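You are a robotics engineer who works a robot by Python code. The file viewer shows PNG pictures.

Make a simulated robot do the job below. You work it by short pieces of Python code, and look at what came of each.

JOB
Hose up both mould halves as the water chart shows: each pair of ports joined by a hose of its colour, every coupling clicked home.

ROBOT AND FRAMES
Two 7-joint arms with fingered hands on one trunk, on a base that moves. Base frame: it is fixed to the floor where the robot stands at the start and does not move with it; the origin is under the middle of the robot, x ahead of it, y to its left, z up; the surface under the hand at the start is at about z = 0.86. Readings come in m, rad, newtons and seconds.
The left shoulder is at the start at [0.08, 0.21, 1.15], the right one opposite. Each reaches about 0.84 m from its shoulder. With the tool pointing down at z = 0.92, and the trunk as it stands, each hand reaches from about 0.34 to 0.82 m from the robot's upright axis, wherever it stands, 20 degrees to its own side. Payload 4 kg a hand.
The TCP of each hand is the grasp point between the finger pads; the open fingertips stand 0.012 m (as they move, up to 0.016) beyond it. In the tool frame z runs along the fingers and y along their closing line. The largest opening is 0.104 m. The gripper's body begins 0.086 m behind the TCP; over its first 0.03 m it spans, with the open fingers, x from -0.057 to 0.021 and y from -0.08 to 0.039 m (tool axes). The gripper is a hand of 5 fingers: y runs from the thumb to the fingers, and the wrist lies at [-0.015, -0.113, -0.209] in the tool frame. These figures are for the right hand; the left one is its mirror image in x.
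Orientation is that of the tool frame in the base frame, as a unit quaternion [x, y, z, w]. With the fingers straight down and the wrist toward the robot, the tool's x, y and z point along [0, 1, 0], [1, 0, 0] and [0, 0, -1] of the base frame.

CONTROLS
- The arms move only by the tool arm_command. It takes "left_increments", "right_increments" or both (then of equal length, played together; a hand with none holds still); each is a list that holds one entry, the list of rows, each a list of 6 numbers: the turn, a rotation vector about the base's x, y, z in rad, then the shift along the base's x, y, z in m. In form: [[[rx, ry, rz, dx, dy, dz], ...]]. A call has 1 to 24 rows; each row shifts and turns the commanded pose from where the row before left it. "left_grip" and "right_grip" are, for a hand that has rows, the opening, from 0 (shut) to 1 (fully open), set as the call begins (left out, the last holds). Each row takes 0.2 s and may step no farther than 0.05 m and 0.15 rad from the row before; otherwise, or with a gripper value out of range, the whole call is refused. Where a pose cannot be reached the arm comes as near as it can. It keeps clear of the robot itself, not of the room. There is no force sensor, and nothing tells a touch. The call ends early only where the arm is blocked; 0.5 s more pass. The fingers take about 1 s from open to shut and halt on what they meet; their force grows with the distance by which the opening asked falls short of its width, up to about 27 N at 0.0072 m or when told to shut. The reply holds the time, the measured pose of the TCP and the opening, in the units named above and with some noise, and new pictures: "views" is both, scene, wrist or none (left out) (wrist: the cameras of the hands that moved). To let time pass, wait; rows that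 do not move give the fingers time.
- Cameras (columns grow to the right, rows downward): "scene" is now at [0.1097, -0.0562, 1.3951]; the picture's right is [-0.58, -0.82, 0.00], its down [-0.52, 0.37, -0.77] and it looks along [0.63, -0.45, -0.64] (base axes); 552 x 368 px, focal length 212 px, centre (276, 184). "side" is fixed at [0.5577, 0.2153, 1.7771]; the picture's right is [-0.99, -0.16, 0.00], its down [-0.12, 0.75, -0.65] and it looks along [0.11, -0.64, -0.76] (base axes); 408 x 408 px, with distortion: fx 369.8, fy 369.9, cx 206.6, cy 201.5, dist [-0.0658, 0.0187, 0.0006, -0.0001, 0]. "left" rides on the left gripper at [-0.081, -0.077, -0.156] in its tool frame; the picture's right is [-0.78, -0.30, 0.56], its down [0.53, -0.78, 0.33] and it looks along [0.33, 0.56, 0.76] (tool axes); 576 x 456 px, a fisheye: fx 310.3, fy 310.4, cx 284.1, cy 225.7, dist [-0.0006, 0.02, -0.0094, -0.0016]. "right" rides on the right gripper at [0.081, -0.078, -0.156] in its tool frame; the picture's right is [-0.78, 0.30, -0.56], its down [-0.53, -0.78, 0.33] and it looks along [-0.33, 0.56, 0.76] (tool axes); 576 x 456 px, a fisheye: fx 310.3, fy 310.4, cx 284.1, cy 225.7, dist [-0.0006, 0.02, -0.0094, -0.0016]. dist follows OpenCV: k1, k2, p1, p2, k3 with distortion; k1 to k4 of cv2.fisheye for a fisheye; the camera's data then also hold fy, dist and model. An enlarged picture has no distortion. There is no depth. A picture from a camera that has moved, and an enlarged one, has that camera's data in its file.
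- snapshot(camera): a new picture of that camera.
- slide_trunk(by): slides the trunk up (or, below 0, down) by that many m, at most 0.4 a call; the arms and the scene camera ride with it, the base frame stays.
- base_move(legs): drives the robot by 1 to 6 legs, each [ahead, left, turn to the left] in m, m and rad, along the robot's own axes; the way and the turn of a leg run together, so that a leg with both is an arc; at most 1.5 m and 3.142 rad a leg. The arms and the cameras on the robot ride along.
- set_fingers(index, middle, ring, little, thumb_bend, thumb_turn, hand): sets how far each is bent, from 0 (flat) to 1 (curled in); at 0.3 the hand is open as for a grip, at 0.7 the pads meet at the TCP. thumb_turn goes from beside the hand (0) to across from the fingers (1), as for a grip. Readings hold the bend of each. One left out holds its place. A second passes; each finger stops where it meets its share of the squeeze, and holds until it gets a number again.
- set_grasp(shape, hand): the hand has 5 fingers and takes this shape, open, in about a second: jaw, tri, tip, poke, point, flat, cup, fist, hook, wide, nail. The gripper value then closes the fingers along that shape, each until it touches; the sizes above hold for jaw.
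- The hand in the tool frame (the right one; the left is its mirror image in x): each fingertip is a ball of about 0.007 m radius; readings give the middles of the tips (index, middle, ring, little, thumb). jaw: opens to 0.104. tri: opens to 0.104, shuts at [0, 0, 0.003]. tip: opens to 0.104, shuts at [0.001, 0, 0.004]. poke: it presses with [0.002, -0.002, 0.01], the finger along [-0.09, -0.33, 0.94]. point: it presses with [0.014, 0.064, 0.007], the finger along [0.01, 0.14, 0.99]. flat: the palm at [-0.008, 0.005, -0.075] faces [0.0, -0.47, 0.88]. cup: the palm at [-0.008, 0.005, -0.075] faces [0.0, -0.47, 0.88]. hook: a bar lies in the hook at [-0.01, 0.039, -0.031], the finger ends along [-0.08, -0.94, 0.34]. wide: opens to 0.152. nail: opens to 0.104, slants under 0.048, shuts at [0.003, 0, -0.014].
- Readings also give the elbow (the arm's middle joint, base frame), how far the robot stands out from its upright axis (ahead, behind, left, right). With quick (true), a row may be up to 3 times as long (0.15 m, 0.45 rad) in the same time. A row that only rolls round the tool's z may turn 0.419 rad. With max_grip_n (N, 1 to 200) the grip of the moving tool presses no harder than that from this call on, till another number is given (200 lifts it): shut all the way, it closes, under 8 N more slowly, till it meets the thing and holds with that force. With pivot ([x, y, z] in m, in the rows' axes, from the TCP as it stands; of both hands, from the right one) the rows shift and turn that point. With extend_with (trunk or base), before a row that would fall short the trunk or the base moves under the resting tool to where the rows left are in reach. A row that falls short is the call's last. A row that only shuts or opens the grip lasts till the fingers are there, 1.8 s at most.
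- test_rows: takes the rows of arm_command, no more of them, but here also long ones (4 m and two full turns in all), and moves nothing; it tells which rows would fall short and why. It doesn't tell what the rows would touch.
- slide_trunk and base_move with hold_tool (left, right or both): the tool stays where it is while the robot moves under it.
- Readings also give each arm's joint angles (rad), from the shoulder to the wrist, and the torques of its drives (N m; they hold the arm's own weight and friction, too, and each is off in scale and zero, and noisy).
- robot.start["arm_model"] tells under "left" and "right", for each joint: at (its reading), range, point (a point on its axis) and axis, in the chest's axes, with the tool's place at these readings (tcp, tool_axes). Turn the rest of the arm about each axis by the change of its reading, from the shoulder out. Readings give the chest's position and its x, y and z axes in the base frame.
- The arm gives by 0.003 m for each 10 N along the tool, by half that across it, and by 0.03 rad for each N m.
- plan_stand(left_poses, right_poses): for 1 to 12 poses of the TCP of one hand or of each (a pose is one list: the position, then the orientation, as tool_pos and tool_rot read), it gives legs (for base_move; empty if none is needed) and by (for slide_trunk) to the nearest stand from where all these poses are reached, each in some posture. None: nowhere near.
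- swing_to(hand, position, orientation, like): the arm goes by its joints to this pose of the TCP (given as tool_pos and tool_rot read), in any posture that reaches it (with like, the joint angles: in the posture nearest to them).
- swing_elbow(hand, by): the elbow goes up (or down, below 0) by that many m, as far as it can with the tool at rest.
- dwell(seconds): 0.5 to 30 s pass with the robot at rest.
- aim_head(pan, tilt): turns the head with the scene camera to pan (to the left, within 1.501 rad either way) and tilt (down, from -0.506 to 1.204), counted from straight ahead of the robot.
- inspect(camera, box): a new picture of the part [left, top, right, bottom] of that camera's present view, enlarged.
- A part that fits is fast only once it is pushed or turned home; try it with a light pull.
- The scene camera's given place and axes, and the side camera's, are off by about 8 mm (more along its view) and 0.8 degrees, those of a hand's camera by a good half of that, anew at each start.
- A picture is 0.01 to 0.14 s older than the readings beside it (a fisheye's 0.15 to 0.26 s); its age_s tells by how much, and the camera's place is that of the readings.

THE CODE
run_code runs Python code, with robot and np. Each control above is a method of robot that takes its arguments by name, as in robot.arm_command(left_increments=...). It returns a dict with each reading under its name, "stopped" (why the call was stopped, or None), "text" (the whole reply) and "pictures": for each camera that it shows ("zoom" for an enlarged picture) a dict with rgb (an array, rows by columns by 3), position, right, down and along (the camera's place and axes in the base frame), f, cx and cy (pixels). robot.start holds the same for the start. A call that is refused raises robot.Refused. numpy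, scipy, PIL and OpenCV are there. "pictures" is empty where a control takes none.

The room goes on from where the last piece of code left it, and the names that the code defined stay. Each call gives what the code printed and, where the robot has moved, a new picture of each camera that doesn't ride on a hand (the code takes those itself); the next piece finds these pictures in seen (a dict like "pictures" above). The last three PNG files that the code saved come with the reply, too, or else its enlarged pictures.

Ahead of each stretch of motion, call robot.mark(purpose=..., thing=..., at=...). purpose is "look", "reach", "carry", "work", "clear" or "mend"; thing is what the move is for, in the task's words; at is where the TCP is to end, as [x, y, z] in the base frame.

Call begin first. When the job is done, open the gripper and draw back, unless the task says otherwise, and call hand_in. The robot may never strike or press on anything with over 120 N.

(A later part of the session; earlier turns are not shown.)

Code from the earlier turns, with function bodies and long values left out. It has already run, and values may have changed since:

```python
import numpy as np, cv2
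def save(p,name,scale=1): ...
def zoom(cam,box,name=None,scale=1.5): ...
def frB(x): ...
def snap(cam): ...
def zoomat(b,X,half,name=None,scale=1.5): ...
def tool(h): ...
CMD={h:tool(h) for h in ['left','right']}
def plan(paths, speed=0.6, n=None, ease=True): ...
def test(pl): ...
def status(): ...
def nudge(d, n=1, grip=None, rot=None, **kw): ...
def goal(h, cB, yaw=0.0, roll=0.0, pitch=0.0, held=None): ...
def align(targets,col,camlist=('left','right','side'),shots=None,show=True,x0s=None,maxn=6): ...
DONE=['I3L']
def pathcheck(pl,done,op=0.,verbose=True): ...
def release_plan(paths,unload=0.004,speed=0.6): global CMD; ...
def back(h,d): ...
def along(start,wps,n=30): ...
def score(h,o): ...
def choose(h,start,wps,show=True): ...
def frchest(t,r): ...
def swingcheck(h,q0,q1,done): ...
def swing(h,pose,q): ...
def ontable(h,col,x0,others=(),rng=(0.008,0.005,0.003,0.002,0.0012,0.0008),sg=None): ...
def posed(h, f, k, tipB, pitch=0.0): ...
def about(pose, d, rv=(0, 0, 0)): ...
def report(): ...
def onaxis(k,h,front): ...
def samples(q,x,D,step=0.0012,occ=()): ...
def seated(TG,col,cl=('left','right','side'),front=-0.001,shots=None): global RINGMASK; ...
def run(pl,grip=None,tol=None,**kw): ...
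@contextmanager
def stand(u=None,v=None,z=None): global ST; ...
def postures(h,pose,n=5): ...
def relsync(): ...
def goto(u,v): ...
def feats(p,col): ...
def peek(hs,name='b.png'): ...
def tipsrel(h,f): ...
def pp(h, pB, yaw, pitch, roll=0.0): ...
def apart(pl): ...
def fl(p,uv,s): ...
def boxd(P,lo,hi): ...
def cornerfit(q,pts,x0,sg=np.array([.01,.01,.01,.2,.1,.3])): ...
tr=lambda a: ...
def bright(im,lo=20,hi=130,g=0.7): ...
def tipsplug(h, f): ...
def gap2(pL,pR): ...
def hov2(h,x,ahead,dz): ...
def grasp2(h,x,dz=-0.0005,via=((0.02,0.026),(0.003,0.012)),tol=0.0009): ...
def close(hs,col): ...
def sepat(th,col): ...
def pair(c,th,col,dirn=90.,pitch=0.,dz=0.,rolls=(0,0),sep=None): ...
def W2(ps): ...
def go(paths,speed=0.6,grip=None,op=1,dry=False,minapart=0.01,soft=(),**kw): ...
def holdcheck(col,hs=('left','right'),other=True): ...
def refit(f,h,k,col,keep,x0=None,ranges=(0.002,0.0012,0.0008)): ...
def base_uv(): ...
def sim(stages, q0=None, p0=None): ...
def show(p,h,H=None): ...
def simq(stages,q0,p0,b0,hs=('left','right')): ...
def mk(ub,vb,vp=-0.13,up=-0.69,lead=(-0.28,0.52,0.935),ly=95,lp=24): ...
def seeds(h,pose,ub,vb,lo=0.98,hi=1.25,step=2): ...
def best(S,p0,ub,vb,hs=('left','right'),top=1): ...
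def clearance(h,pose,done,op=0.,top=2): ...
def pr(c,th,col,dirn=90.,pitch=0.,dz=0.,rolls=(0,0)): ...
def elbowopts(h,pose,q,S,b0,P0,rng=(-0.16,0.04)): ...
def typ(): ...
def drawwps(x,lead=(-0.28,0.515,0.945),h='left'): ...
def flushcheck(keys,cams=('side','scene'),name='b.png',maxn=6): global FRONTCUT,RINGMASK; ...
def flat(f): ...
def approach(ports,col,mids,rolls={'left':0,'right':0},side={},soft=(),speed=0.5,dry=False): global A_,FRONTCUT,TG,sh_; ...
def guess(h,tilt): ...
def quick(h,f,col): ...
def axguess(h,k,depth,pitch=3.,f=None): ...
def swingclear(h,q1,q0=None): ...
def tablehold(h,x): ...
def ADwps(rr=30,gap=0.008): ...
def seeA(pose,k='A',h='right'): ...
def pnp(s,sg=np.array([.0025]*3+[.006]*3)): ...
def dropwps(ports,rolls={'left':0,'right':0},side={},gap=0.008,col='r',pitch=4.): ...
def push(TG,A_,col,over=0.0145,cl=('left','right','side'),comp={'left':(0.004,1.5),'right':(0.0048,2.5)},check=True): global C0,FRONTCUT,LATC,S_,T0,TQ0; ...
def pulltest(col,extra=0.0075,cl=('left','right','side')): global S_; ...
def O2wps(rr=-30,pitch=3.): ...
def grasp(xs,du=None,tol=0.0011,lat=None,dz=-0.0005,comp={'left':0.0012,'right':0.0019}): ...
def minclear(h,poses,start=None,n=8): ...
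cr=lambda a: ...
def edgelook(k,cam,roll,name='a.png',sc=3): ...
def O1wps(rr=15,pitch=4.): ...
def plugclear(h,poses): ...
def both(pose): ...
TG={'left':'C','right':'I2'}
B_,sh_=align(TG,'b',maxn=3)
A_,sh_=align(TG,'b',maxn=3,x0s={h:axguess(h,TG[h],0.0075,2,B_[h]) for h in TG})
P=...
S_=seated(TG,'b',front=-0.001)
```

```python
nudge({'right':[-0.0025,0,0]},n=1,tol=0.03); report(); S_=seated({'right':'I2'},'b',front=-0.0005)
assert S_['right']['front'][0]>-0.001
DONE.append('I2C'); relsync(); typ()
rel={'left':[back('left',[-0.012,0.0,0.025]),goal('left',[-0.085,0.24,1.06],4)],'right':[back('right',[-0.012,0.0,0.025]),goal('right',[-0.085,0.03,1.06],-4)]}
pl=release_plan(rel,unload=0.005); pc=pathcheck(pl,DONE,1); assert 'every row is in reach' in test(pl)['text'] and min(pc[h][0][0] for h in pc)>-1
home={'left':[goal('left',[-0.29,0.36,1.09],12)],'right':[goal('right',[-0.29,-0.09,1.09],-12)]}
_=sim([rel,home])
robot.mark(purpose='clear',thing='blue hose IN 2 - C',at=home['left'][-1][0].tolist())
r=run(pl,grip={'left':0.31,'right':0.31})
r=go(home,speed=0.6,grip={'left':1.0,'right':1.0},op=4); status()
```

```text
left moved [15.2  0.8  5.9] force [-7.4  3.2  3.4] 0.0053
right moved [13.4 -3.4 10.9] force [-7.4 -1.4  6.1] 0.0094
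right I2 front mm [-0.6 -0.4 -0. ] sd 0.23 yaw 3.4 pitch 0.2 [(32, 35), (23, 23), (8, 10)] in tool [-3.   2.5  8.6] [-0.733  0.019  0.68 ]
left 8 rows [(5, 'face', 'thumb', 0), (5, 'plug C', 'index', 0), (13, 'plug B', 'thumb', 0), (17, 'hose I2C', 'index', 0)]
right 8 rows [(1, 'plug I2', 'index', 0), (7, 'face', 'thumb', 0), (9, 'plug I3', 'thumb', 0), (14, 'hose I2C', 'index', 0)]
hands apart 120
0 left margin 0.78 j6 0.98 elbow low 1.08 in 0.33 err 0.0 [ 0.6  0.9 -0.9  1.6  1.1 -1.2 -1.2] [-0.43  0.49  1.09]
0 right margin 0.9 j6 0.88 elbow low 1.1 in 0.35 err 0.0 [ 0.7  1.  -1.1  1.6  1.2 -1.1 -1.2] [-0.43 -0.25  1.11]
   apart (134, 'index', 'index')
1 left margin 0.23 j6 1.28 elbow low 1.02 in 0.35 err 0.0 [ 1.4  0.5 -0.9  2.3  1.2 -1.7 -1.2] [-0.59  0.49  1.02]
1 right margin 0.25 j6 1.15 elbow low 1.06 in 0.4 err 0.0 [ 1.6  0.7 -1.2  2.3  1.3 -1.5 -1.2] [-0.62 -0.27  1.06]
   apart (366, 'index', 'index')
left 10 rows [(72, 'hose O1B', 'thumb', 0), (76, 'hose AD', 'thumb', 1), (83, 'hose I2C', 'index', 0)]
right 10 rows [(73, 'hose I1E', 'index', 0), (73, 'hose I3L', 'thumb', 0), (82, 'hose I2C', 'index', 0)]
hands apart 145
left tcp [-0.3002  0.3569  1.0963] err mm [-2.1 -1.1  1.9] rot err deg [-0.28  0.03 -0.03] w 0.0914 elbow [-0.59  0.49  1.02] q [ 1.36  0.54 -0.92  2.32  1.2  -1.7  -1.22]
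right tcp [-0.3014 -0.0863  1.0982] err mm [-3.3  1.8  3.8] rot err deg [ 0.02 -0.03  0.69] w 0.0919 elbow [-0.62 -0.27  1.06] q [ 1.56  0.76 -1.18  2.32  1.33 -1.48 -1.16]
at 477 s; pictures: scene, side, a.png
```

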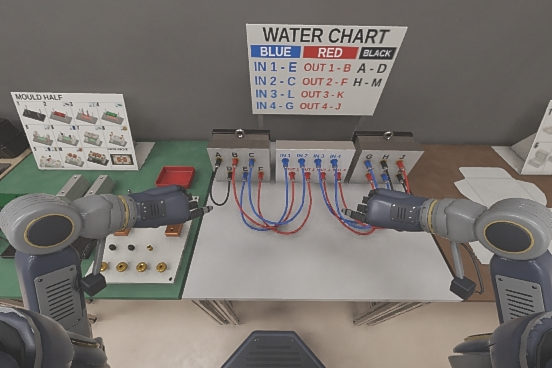

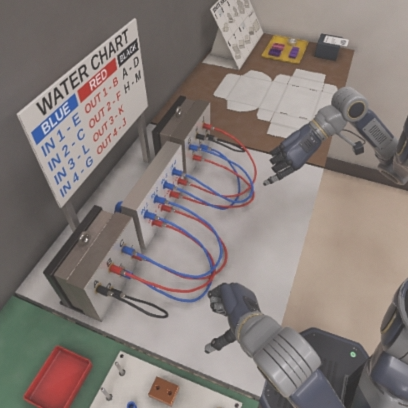

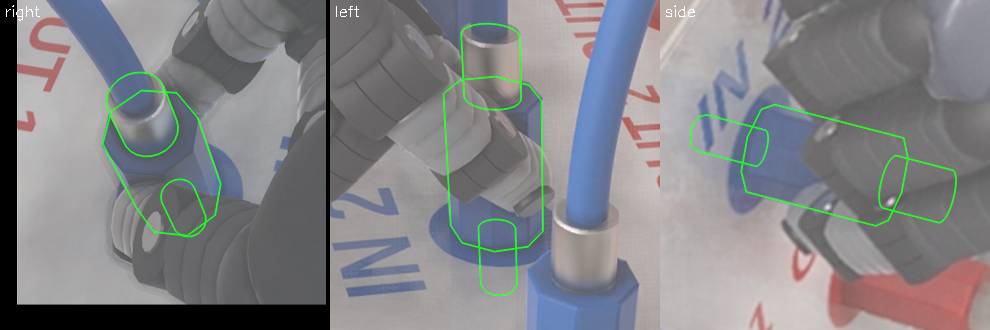

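```python
o1=flushcheck(['A','B','C','D','E','F','I1','I2','O1','O2'],name='a.png',maxn=9)
o2=flushcheck(['I3','I4','O3','O4','G','H','J','K','L','M'],name='b.png',maxn=9)
save(zoom('scene',[185,15,440,245]),'c.png',2.6)
```

```text
A front mm [ 0.   0.4 -0. ] sd 0.25 yaw -1.8 pitch 0.2 [(64, 66), (57, 58)]
B front mm [-0.4  0.2 -0. ] sd 0.25 yaw -0.0 pitch 0.5 [(67, 68), (54, 55)]
C front mm [-0.2  0.3  0. ] sd 0.25 yaw -1.1 pitch 0.1 [(63, 63), (51, 51)]
D front mm [-0.7 -0.3 -0.3] sd 0.26 yaw 2.1 pitch 1.7 [(38, 46), (53, 57)]
E front mm [-0.1  0.4 -0.1] sd 0.25 yaw -1.8 pitch 0.9 [(63, 63), (53, 53)]
F front mm [-0.2  0.3 -0. ] sd 0.26 yaw -0.6 pitch -0.4 [(59, 59), (54, 55)]
I1 front mm [-0.2 -0.1 -0.2] sd 0.26 yaw 0.2 pitch 0.8 [(67, 67), (45, 45)]
I2 front mm [-0.6 -0.2  0. ] sd 0.27 yaw 1.2 pitch -0.2 [(65, 65), (45, 45)]
O1 front mm [-0.4 -0.2 -0.1] sd 0.26 yaw 1.0 pitch 0.4 [(50, 56), (48, 48)]
O2 front mm [-0.3 -0.1 -0.2] sd 0.27 yaw 0.9 pitch 1.0 [(52, 52), (46, 46)]
I3 front mm [-0.3  0.  -0.2] sd 0.27 yaw -0.6 pitch 1.4 [(64, 64), (46, 46)]
I4 front mm [-0.3  0.3 -0. ] sd 0.28 yaw -1.5 pitch 0.2 [(61, 61), (44, 44)]
O3 front mm [ 0.3 -0.2 -0.2] sd 0.28 yaw 0.4 pitch 1.0 [(53, 53), (45, 46)]
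O4 front mm [-0.2  0.1 -0.3] sd 0.27 yaw -0.6 pitch 1.3 [(60, 60), (39, 41)]
G front mm [-0.2 -0.1 -0. ] sd 0.27 yaw 1.2 pitch -0.3 [(59, 59), (57, 57)]
H front mm [ 0.3  0.1 -0.2] sd 0.27 yaw -0.7 pitch 1.2 [(65, 65), (61, 61)]
J front mm [-0.2  0.1 -0.3] sd 0.27 yaw -0.4 pitch 1.5 [(62, 62), (60, 62)]
K front mm [ 0.4 -0.1 -0.2] sd 0.26 yaw 0.4 pitch 0.9 [(52, 52), (54, 54)]
L front mm [ 0.2 -0.1 -0.4] sd 0.29 yaw 0.7 pitch 2.1 [(44, 44), (47, 58)]
M front mm [ 0.4 -0.2 -0.2] sd 0.29 yaw 0.5 pitch 1.4 [(39, 50), (58, 59)]
at 533 s; pictures: a.png, b.png, c.png
```

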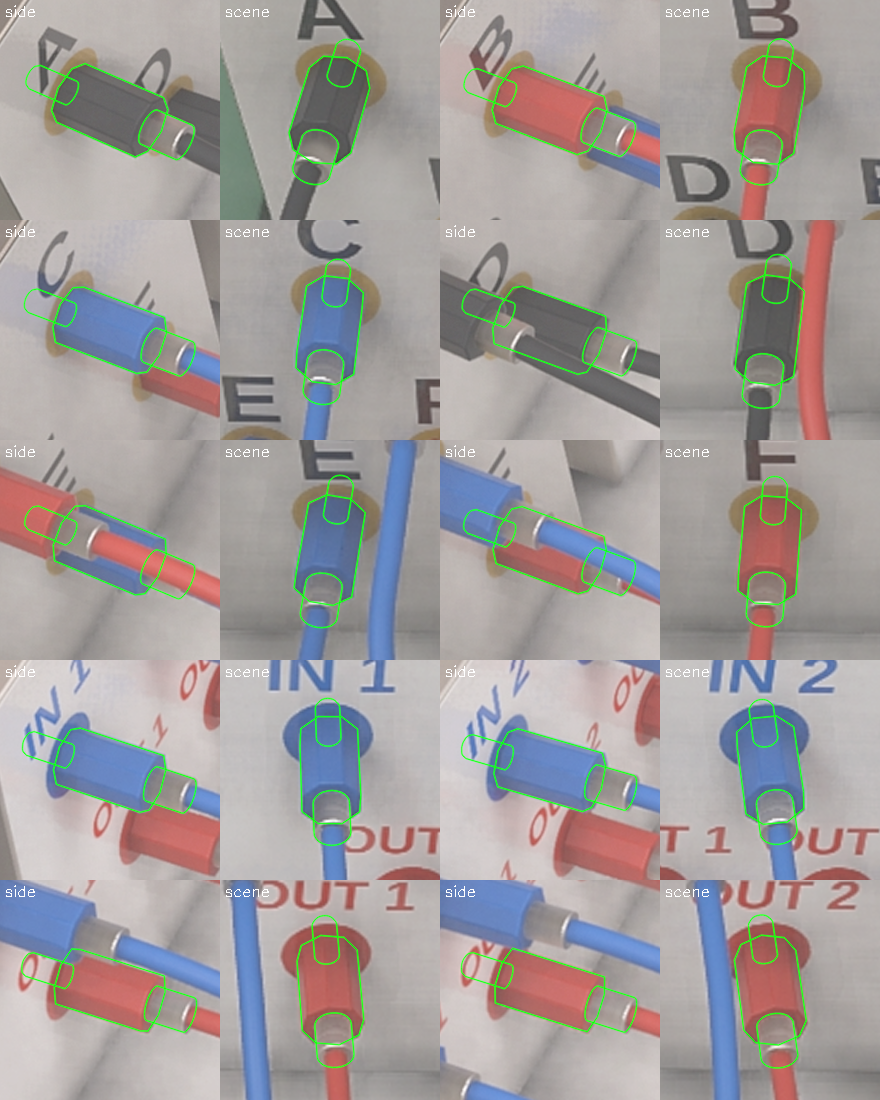

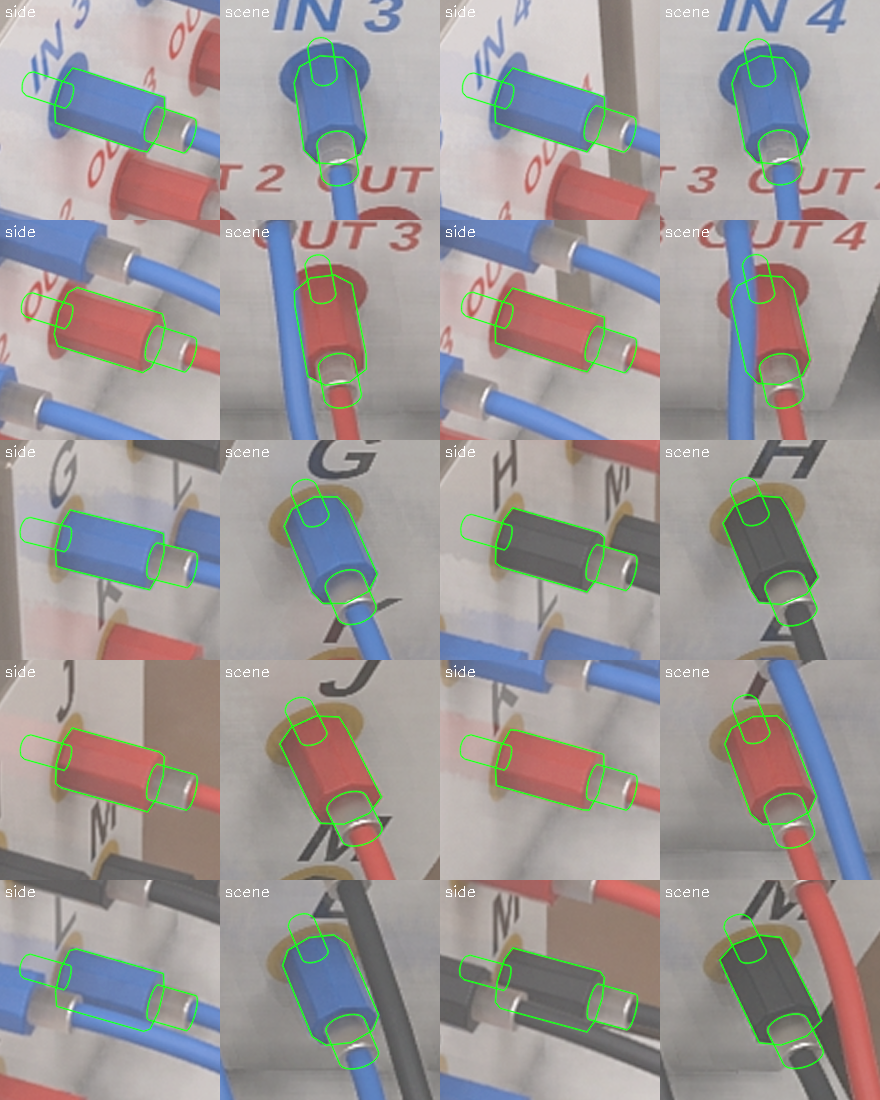

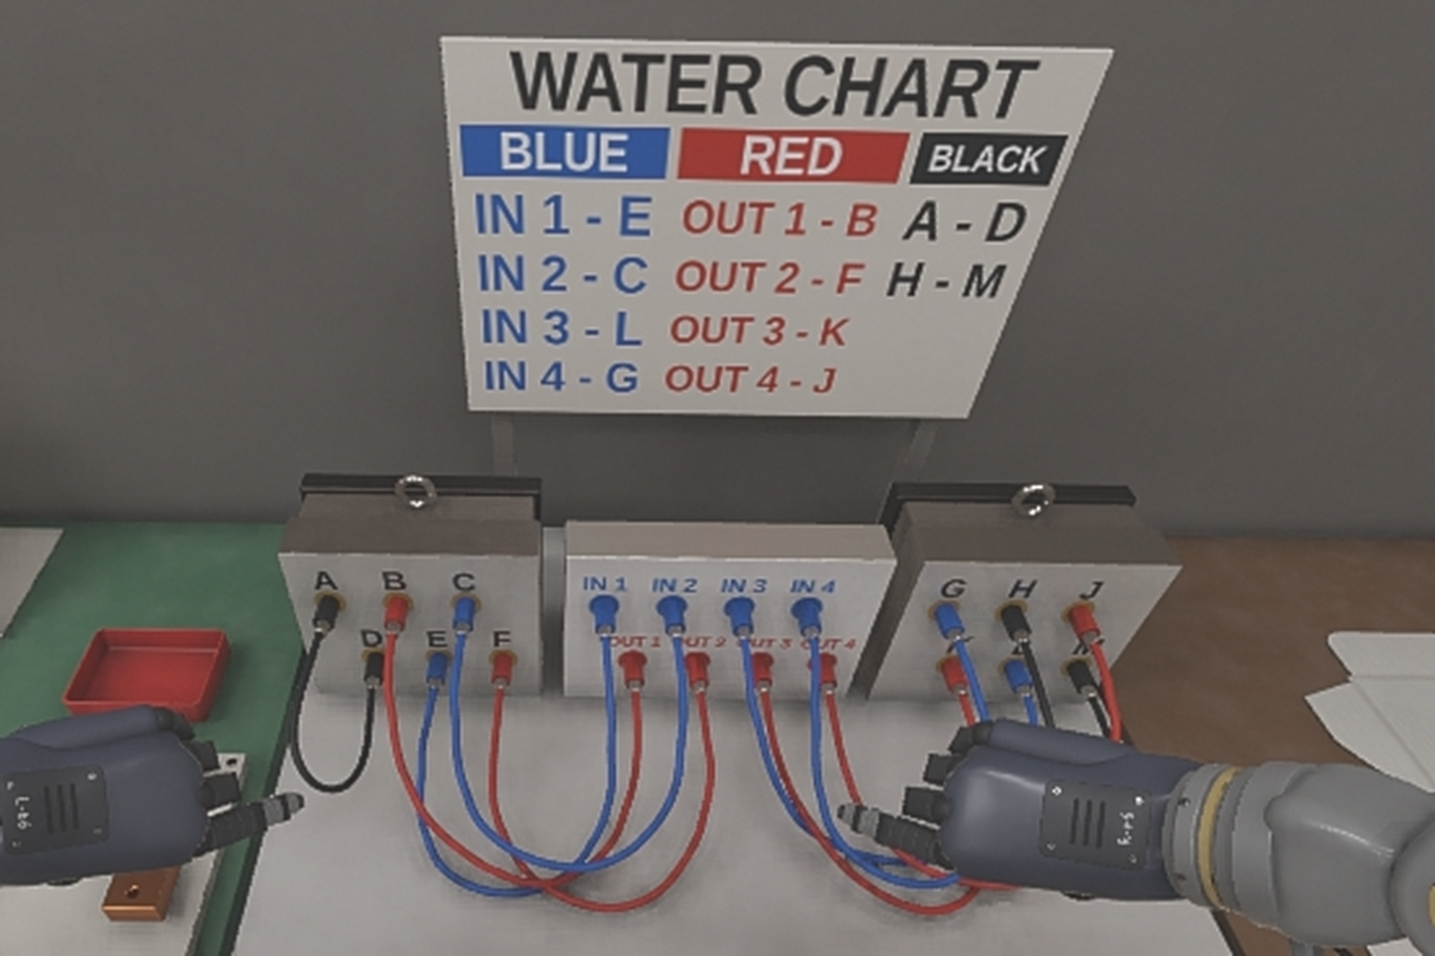

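```python
o=flushcheck(['D','I2','C','I1'],cams=('left','right','scene','side'),name='a.png',maxn=7)
S0=robot.start['pictures']['side']['rgb']; S1=snap('side')['rgb']; save(np.hstack([S0,S1]),'b.png',1.8)
save(zoomat(snap('side'),frB(np.array([-0.11,-0.19,0.93])),62),'c.png',1.6)
r=robot.snapshot(camera='scene'); print({k:r[k] for k in r if 'time' in k or 'grip_width' in k})
```

```text
D front mm [-0.7 -0.5 -0.3] sd 0.2 yaw 1.7 pitch 1.1 [(34, 46), (32, 36), (50, 59), (36, 44)]
I2 front mm [-0.6 -0.3  0.1] sd 0.18 yaw 1.5 pitch 0.4 [(38, 45), (32, 32), (45, 45), (65, 65)]
C front mm [-0.1  0.3  0.1] sd 0.18 yaw -0.9 pitch 0.7 [(46, 46), (54, 56), (54, 54), (62, 62)]
I1 front mm [-0.  -0.1 -0.2] sd 0.18 yaw 0.6 pitch 1.9 [(31, 36), (36, 36), (47, 47), (66, 66)]
{}
at 562 s; pictures: a.png, b.png, c.png
```

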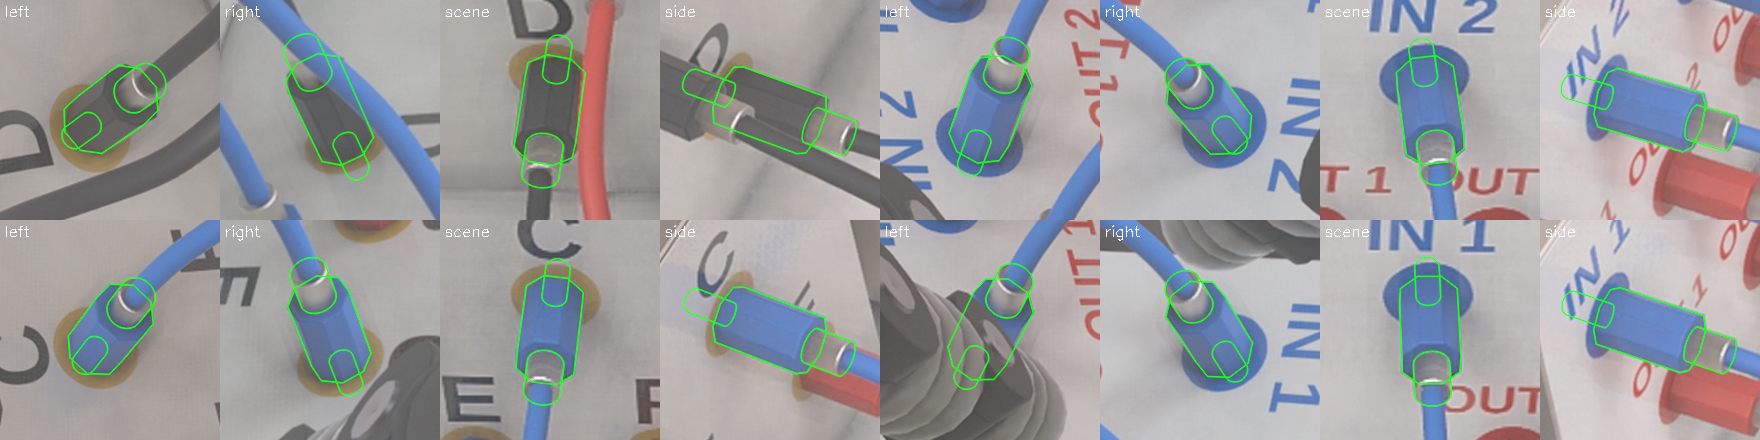

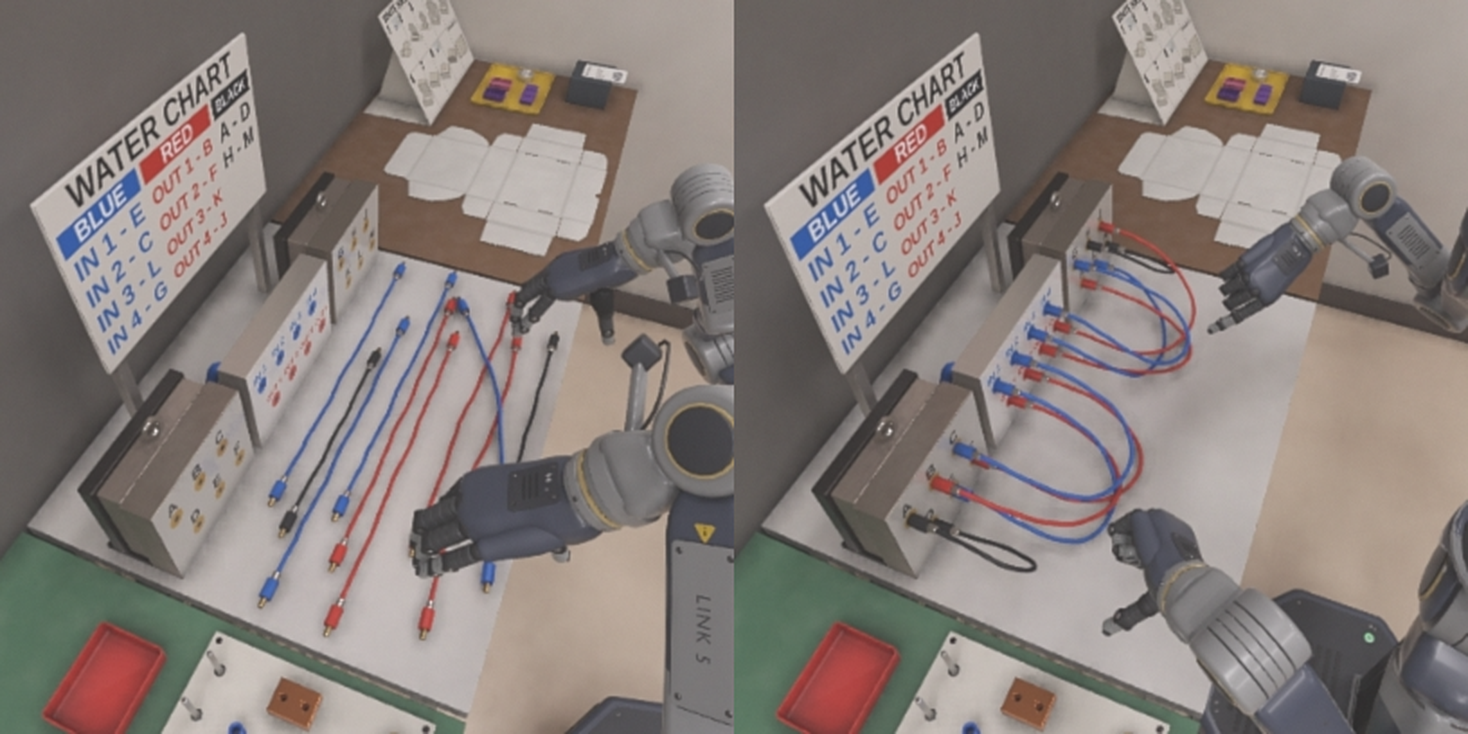

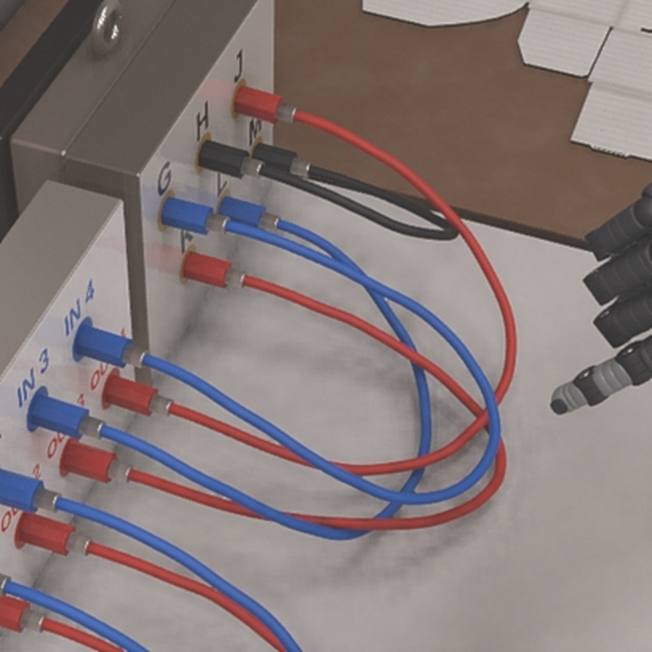

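Request:
hand_in()

```text
Handed in.
```

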